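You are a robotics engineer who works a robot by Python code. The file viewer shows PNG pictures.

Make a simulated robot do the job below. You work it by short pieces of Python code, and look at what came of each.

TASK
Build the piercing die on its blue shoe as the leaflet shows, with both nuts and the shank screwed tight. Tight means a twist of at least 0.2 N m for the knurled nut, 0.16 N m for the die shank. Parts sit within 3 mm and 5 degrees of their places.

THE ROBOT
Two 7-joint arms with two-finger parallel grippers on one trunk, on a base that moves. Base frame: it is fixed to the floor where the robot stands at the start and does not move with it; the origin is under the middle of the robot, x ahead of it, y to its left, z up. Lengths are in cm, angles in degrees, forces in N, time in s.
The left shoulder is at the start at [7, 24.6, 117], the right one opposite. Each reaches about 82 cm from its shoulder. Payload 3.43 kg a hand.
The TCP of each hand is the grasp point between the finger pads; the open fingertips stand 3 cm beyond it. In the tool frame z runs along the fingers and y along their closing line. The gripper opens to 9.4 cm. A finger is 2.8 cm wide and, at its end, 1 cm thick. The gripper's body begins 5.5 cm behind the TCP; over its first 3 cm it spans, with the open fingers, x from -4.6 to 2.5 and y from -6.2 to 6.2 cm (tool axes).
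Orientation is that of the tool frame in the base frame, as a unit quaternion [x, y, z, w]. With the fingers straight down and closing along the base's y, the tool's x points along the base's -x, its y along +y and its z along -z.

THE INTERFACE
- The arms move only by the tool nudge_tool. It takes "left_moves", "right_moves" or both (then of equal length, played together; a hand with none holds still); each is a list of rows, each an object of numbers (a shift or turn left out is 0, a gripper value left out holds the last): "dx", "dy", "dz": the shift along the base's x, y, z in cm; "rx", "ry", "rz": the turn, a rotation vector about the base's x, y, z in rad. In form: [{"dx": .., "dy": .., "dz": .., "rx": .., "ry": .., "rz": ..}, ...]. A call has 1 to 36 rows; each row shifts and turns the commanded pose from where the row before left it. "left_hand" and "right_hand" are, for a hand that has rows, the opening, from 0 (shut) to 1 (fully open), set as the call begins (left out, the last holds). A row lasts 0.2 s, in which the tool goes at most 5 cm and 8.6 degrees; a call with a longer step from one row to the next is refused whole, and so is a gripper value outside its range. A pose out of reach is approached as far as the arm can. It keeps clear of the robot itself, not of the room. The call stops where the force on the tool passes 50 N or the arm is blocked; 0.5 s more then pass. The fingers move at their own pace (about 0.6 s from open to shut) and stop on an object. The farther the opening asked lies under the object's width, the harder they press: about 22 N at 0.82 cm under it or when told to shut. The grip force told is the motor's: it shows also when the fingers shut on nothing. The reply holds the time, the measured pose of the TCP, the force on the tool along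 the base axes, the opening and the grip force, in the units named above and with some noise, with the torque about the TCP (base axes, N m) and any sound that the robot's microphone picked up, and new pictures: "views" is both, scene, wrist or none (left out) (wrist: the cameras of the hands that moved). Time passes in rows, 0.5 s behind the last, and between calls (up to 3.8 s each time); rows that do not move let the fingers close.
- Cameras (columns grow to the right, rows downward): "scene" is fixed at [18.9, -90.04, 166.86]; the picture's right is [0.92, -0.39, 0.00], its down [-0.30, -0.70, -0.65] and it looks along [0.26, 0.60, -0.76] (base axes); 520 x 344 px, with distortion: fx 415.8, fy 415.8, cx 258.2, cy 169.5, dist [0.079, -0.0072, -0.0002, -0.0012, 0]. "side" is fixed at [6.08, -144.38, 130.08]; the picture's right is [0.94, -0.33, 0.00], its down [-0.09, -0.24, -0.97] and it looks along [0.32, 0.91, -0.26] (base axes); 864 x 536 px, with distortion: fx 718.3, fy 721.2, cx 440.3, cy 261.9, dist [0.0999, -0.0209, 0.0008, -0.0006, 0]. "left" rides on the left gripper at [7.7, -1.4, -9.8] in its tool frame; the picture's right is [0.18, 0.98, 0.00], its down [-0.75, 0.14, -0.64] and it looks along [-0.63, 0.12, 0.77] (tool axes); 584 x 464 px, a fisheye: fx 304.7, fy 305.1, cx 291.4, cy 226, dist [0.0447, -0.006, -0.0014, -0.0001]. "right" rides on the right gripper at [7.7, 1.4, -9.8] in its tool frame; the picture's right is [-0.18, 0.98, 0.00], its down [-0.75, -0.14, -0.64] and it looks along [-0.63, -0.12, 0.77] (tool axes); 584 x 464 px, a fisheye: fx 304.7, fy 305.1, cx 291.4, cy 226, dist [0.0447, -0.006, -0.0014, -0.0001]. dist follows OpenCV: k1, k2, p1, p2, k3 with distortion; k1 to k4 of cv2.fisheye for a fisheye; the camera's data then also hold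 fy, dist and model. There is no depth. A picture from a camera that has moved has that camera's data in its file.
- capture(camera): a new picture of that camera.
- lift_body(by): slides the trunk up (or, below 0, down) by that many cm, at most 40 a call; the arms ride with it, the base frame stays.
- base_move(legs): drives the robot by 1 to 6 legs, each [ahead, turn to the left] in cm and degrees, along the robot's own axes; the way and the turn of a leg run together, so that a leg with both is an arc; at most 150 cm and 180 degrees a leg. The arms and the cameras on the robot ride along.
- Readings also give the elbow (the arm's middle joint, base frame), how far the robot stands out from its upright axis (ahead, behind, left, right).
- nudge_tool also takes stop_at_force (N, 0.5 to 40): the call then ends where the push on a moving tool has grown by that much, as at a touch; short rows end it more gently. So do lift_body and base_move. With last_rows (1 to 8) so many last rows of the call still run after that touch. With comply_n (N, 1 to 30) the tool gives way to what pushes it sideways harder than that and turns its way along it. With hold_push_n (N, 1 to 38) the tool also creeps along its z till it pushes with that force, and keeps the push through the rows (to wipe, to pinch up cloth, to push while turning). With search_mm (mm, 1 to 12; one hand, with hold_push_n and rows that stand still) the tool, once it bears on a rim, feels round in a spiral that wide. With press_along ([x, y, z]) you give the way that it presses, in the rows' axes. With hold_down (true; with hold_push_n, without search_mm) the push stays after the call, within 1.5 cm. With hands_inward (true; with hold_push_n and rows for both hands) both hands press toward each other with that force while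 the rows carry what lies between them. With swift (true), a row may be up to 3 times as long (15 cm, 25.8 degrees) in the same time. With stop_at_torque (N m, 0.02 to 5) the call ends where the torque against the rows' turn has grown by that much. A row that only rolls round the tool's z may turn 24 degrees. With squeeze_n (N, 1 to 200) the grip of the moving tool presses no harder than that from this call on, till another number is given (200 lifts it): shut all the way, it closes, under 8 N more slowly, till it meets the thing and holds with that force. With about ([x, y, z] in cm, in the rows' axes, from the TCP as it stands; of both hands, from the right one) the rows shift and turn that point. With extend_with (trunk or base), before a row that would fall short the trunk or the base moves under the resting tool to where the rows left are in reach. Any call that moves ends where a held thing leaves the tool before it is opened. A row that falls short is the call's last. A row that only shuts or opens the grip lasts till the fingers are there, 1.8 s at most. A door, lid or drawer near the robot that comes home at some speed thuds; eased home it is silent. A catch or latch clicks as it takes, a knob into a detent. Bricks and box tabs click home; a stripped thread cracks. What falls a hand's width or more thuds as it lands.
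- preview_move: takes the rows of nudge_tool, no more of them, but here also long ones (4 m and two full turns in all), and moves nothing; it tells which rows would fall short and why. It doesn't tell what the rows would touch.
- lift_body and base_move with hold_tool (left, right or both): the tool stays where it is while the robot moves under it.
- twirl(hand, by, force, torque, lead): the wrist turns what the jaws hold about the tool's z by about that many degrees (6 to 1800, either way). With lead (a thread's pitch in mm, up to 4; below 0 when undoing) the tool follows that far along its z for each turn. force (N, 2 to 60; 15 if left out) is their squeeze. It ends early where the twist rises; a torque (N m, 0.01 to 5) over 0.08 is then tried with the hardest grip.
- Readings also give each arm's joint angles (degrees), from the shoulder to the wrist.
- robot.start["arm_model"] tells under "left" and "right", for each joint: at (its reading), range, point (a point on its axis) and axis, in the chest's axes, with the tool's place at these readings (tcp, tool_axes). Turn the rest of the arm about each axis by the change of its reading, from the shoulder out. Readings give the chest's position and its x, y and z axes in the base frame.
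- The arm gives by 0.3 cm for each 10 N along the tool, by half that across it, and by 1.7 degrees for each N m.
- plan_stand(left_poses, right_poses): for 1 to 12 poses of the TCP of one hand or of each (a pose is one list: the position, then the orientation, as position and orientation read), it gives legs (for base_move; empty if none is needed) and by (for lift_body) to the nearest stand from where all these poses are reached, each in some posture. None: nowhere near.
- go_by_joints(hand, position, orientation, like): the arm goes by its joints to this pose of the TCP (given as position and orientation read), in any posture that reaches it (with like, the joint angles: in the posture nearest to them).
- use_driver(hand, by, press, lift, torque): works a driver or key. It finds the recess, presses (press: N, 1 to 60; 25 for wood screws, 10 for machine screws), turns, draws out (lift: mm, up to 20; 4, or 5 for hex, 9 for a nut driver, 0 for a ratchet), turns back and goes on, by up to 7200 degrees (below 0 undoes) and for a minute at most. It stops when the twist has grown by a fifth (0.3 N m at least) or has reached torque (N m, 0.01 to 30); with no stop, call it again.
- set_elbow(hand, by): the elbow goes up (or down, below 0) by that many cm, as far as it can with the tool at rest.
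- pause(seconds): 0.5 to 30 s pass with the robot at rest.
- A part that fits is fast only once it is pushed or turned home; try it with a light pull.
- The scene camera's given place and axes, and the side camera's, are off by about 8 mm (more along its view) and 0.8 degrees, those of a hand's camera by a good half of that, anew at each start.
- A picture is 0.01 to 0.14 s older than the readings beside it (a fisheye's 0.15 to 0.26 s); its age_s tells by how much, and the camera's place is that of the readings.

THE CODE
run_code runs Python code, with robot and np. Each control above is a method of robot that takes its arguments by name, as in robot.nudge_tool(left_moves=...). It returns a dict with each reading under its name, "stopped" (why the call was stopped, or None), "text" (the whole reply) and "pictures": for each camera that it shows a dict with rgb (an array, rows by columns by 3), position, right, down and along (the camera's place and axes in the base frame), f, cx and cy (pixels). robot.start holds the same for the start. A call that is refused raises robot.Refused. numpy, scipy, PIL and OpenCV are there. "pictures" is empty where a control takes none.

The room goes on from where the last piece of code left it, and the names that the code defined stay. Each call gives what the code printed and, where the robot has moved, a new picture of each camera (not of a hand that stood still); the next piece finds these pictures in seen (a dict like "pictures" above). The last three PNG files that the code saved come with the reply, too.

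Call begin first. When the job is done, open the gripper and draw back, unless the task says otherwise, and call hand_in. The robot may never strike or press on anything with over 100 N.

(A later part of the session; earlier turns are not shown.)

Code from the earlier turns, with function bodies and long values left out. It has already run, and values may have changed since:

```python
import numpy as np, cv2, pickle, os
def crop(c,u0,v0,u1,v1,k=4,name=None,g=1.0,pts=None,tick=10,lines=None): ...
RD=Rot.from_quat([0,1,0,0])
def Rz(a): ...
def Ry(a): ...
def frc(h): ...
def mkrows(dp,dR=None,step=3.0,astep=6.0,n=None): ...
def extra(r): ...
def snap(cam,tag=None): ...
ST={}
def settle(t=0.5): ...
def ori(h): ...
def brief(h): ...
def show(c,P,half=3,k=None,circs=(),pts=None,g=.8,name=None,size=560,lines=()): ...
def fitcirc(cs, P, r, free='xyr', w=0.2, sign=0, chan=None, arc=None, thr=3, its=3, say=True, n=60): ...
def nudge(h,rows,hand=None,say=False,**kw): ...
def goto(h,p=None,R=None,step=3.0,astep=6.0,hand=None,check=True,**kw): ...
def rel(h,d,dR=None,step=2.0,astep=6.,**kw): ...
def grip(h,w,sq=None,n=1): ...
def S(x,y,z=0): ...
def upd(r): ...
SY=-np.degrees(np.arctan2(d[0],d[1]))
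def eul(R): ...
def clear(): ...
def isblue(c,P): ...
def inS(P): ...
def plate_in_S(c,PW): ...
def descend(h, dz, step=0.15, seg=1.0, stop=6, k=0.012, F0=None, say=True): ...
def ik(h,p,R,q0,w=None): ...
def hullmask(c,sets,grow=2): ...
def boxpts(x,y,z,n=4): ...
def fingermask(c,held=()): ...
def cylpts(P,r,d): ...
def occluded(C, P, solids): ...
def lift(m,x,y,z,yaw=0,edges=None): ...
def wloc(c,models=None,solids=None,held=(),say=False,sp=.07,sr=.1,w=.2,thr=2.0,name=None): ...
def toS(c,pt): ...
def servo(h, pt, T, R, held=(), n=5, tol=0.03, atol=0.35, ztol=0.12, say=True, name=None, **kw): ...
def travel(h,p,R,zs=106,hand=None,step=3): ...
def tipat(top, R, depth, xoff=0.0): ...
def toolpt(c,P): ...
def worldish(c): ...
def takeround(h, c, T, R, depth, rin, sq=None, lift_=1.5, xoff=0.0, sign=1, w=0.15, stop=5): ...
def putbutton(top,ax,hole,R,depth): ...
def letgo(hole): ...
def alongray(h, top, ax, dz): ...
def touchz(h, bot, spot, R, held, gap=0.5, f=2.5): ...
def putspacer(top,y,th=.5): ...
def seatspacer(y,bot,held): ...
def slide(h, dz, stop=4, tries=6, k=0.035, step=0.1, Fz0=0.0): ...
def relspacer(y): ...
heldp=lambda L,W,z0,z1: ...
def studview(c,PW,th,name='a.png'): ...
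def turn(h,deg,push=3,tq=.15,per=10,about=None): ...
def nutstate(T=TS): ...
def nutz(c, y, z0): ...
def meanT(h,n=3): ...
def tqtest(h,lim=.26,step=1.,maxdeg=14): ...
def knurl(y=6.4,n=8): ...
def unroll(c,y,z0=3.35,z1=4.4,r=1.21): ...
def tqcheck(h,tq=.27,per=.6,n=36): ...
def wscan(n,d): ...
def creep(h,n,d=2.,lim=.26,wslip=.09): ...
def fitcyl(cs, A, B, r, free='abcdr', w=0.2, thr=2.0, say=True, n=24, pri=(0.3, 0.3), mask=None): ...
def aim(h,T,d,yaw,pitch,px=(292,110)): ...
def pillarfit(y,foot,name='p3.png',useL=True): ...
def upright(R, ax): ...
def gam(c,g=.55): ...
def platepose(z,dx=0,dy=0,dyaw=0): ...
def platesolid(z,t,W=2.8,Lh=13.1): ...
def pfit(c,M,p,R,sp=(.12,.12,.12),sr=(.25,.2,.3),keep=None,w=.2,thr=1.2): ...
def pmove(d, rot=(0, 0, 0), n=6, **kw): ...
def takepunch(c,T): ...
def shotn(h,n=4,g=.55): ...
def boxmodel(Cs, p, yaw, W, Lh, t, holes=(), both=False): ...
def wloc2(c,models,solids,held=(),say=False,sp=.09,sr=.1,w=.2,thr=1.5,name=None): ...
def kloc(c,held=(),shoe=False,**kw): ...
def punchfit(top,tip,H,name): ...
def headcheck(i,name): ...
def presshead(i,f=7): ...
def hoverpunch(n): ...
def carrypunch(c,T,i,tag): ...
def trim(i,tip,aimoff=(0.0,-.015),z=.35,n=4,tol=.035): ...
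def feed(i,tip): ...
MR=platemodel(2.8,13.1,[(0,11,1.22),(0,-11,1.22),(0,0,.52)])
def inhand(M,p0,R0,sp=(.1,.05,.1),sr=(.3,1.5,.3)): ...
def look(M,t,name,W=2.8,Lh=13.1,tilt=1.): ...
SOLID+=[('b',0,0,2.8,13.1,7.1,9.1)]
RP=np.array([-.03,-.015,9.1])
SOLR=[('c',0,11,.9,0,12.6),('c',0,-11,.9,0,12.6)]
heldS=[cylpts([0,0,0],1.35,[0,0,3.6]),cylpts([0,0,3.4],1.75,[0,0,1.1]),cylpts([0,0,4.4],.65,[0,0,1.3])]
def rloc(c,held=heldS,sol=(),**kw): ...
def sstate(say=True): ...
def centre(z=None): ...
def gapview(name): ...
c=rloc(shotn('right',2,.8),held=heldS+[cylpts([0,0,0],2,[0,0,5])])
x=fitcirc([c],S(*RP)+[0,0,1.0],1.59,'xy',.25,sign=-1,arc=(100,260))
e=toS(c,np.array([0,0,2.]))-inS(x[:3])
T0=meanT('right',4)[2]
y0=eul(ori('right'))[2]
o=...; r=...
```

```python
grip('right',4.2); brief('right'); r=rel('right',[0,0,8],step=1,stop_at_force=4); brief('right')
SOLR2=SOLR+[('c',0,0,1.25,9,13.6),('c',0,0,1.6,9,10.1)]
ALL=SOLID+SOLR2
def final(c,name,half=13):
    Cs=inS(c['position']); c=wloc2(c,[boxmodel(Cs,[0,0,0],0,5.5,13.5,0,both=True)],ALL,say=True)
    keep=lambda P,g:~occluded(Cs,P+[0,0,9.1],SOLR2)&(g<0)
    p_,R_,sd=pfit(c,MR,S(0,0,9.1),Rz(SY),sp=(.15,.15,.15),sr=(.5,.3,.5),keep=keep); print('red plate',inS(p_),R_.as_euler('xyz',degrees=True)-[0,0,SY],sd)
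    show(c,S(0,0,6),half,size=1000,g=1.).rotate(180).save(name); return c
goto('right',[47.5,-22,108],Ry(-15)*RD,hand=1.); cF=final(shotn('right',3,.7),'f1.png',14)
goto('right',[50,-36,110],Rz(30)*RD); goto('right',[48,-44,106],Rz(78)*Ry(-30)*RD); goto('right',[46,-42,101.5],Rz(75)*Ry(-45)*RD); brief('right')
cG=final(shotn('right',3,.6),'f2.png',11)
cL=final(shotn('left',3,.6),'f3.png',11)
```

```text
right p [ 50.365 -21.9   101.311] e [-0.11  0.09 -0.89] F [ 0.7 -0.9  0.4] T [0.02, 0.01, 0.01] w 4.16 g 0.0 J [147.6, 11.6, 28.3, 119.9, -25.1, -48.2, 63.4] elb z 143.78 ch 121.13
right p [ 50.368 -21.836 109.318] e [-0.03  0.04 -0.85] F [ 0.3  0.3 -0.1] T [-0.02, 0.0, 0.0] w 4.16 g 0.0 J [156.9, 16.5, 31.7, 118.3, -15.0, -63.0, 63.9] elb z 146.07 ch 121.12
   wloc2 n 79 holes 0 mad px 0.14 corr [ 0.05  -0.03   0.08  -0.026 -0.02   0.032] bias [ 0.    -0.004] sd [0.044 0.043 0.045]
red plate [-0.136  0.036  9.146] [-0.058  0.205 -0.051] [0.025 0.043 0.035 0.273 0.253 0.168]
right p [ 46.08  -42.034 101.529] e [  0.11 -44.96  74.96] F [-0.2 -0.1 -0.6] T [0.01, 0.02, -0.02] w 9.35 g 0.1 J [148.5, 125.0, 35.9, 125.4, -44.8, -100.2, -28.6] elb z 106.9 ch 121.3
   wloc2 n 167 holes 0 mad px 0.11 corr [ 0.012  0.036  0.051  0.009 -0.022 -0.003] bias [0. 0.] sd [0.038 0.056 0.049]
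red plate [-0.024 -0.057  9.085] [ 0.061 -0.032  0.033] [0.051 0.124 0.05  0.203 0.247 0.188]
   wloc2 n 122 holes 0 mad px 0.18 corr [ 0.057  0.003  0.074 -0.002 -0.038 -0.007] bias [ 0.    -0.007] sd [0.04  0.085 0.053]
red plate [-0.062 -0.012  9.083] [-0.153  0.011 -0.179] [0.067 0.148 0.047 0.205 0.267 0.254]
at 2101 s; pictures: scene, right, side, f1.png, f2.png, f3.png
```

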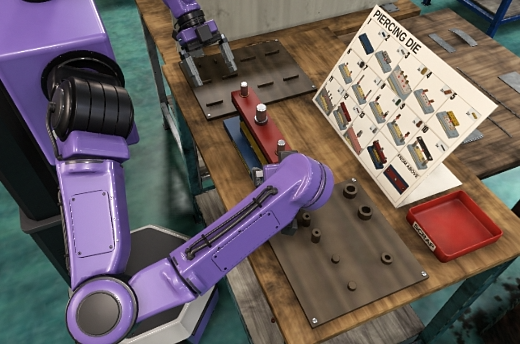

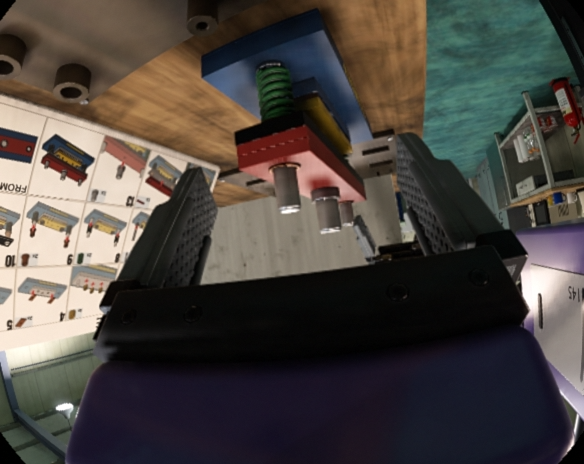

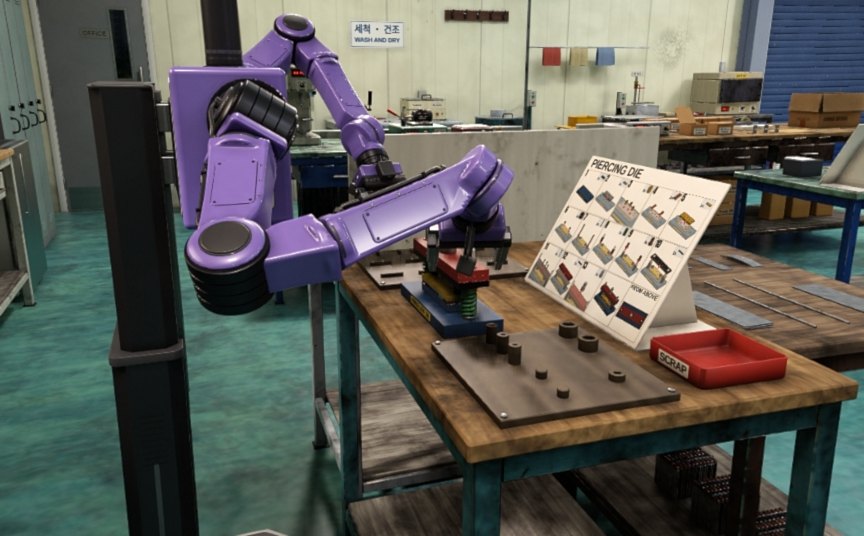

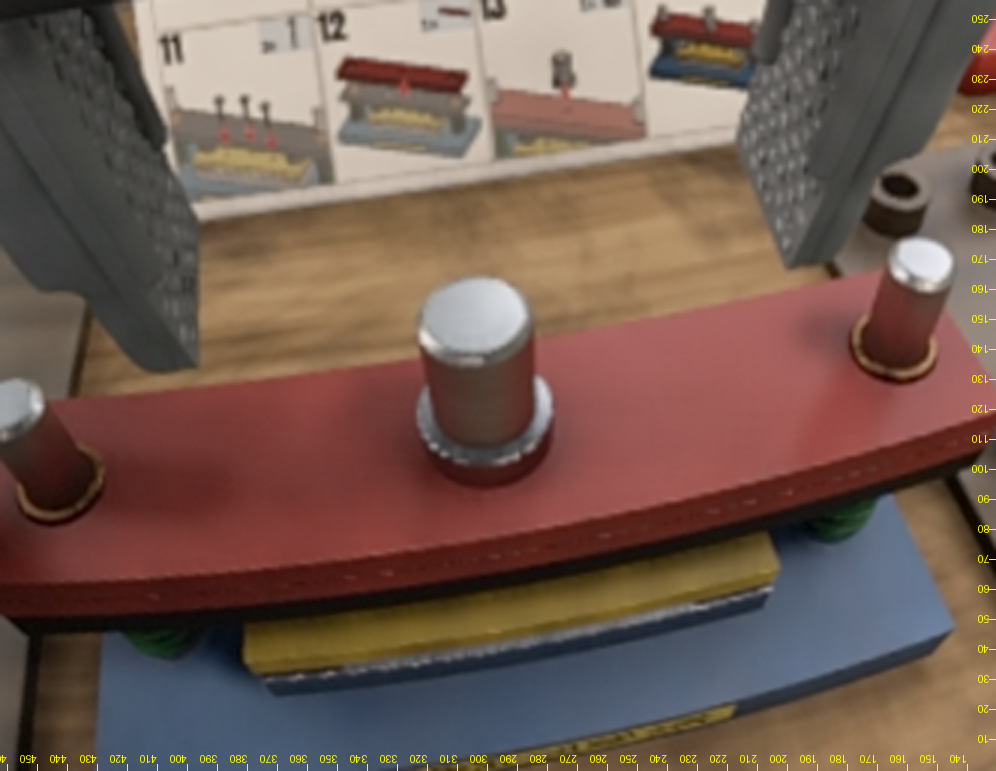

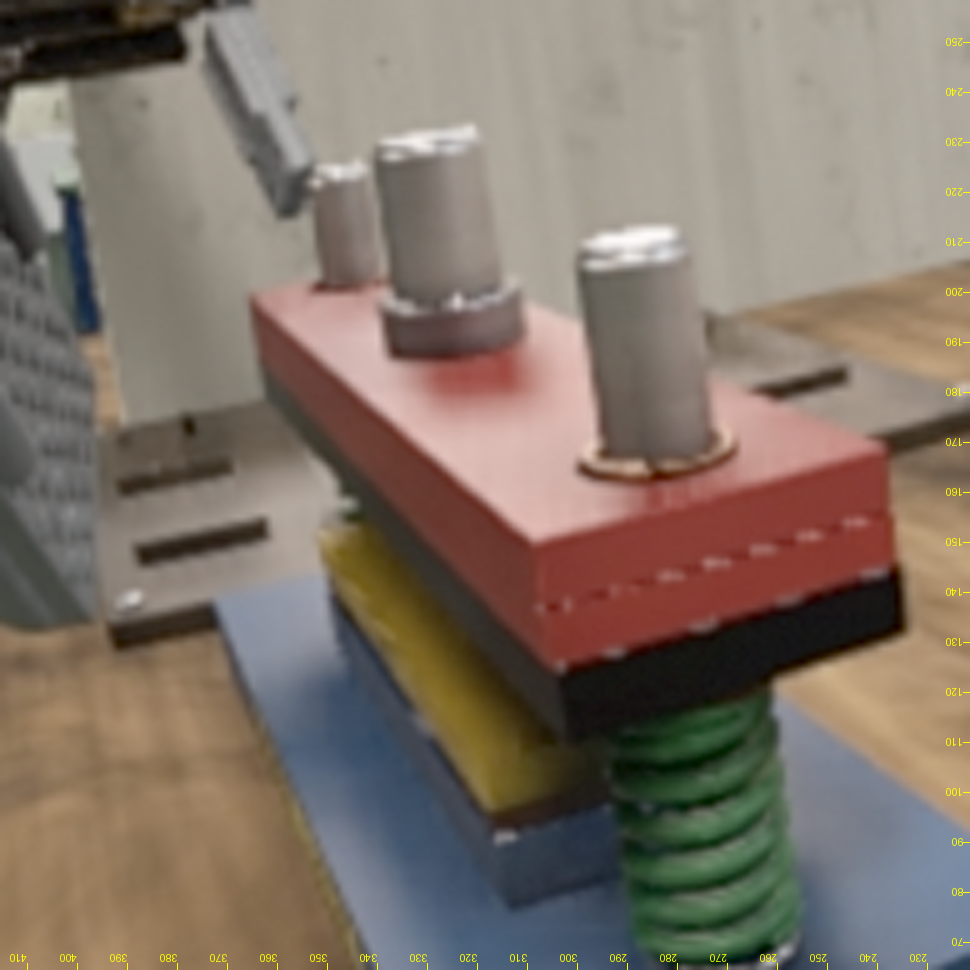

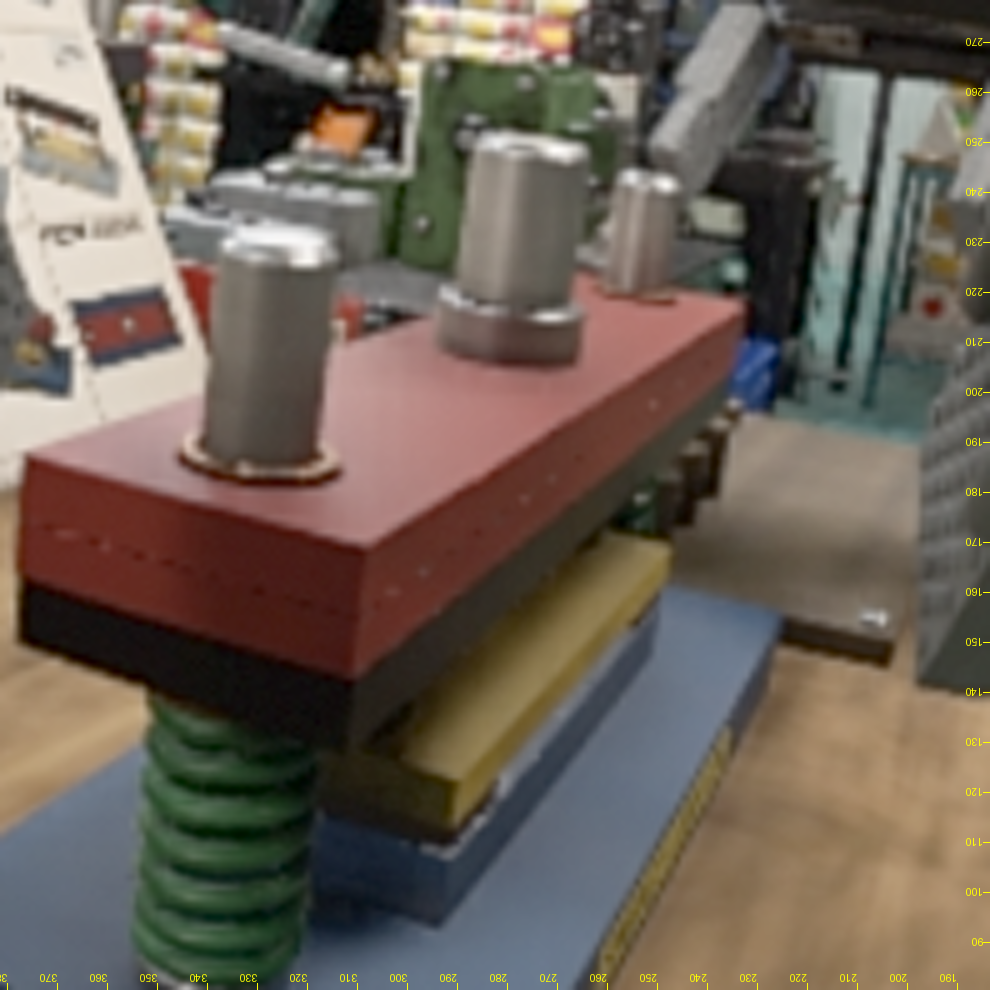

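```python
goto('right',[46,-48,107],Rz(75)*Ry(-35)*RD); goto('right',[47,-54,112],Rz(70)*Ry(-10)*RD,hand=1.); brief('right')
goto('left',[47,3,108],Rz(275)*Ry(-25)*RD); goto('left',[48,8,114],Rz(270)*Ry(-8)*RD,hand=1.); brief('left'); print(clear())
settle(3)
crop(snap('scene'),190,70,330,210,6,'f4.png',.8);
```

```text
right p [ 46.978 -53.91  112.01 ] e [  0.2  -10.17  69.81] F [-1.3 -0.3  0.1] T [0.01, 0.03, 0.01] w 9.35 g 0.1 J [137.6, 100.5, 63.3, 115.3, -30.5, -133.6, -0.4] elb z 118.56 ch 121.13
left p [ 48.024   8.005 114.042] e [ -0.22  -8.27 -90.17] F [ 0.  -0.1  0.3] T [0.03, 0.01, 0.04] w 9.4 g 0.1 J [155.9, 49.4, 40.2, 124.5, 106.9, 83.8, 116.7] elb z 138.96 ch 121.09
25.0
at 2109 s; pictures: scene, right, left, side, f4.png
```

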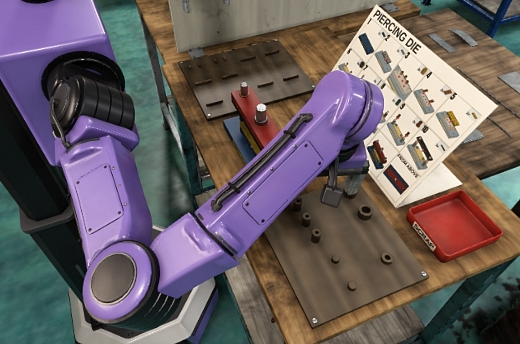

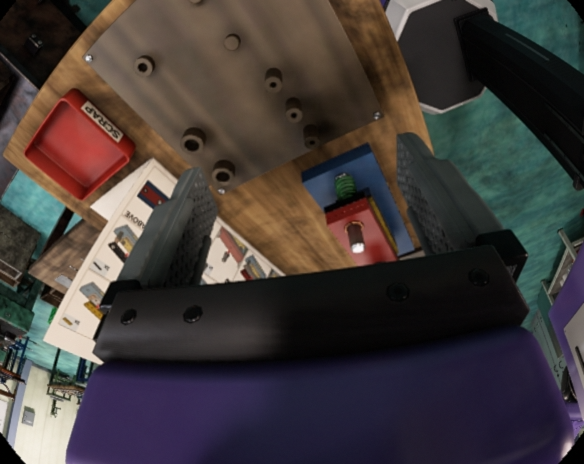

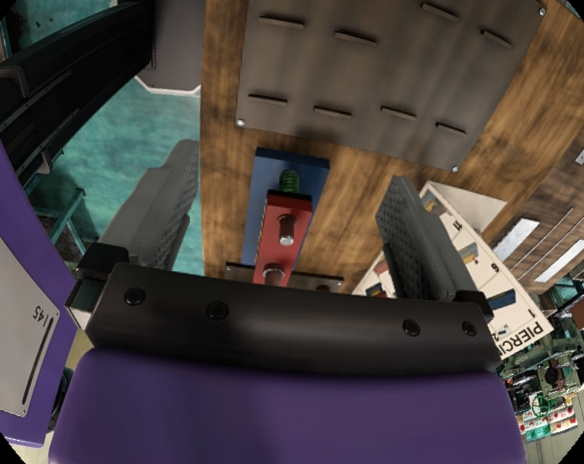

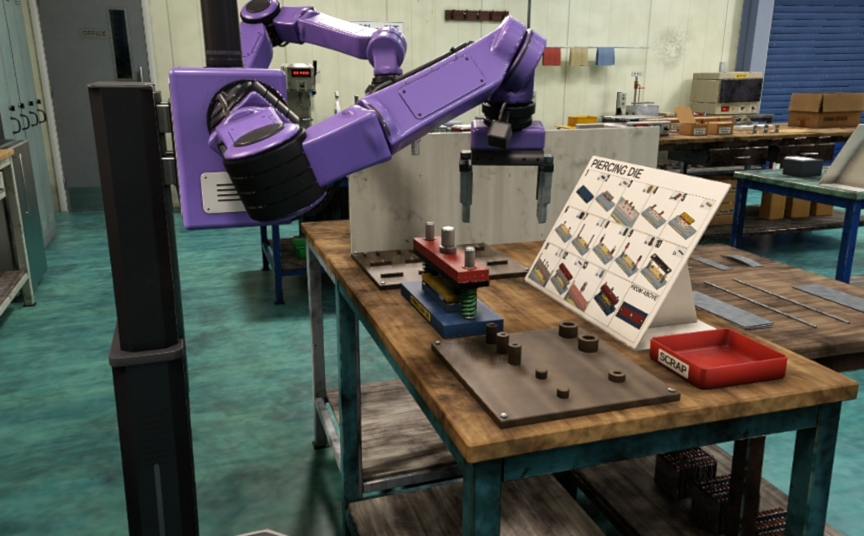

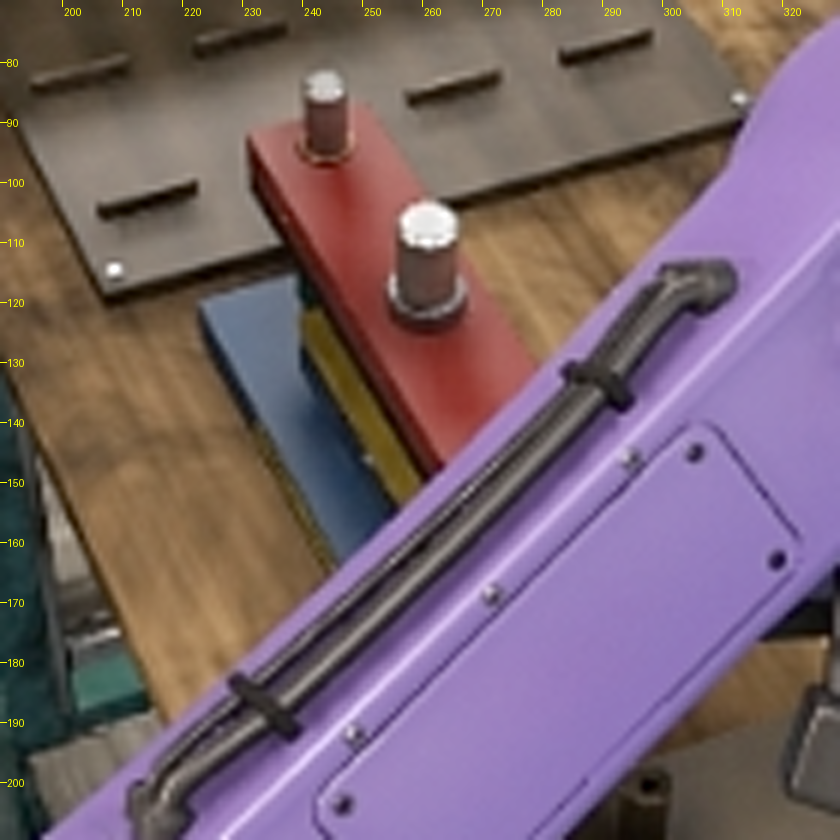

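Request:
hand_in()

```text
Handed in.
```

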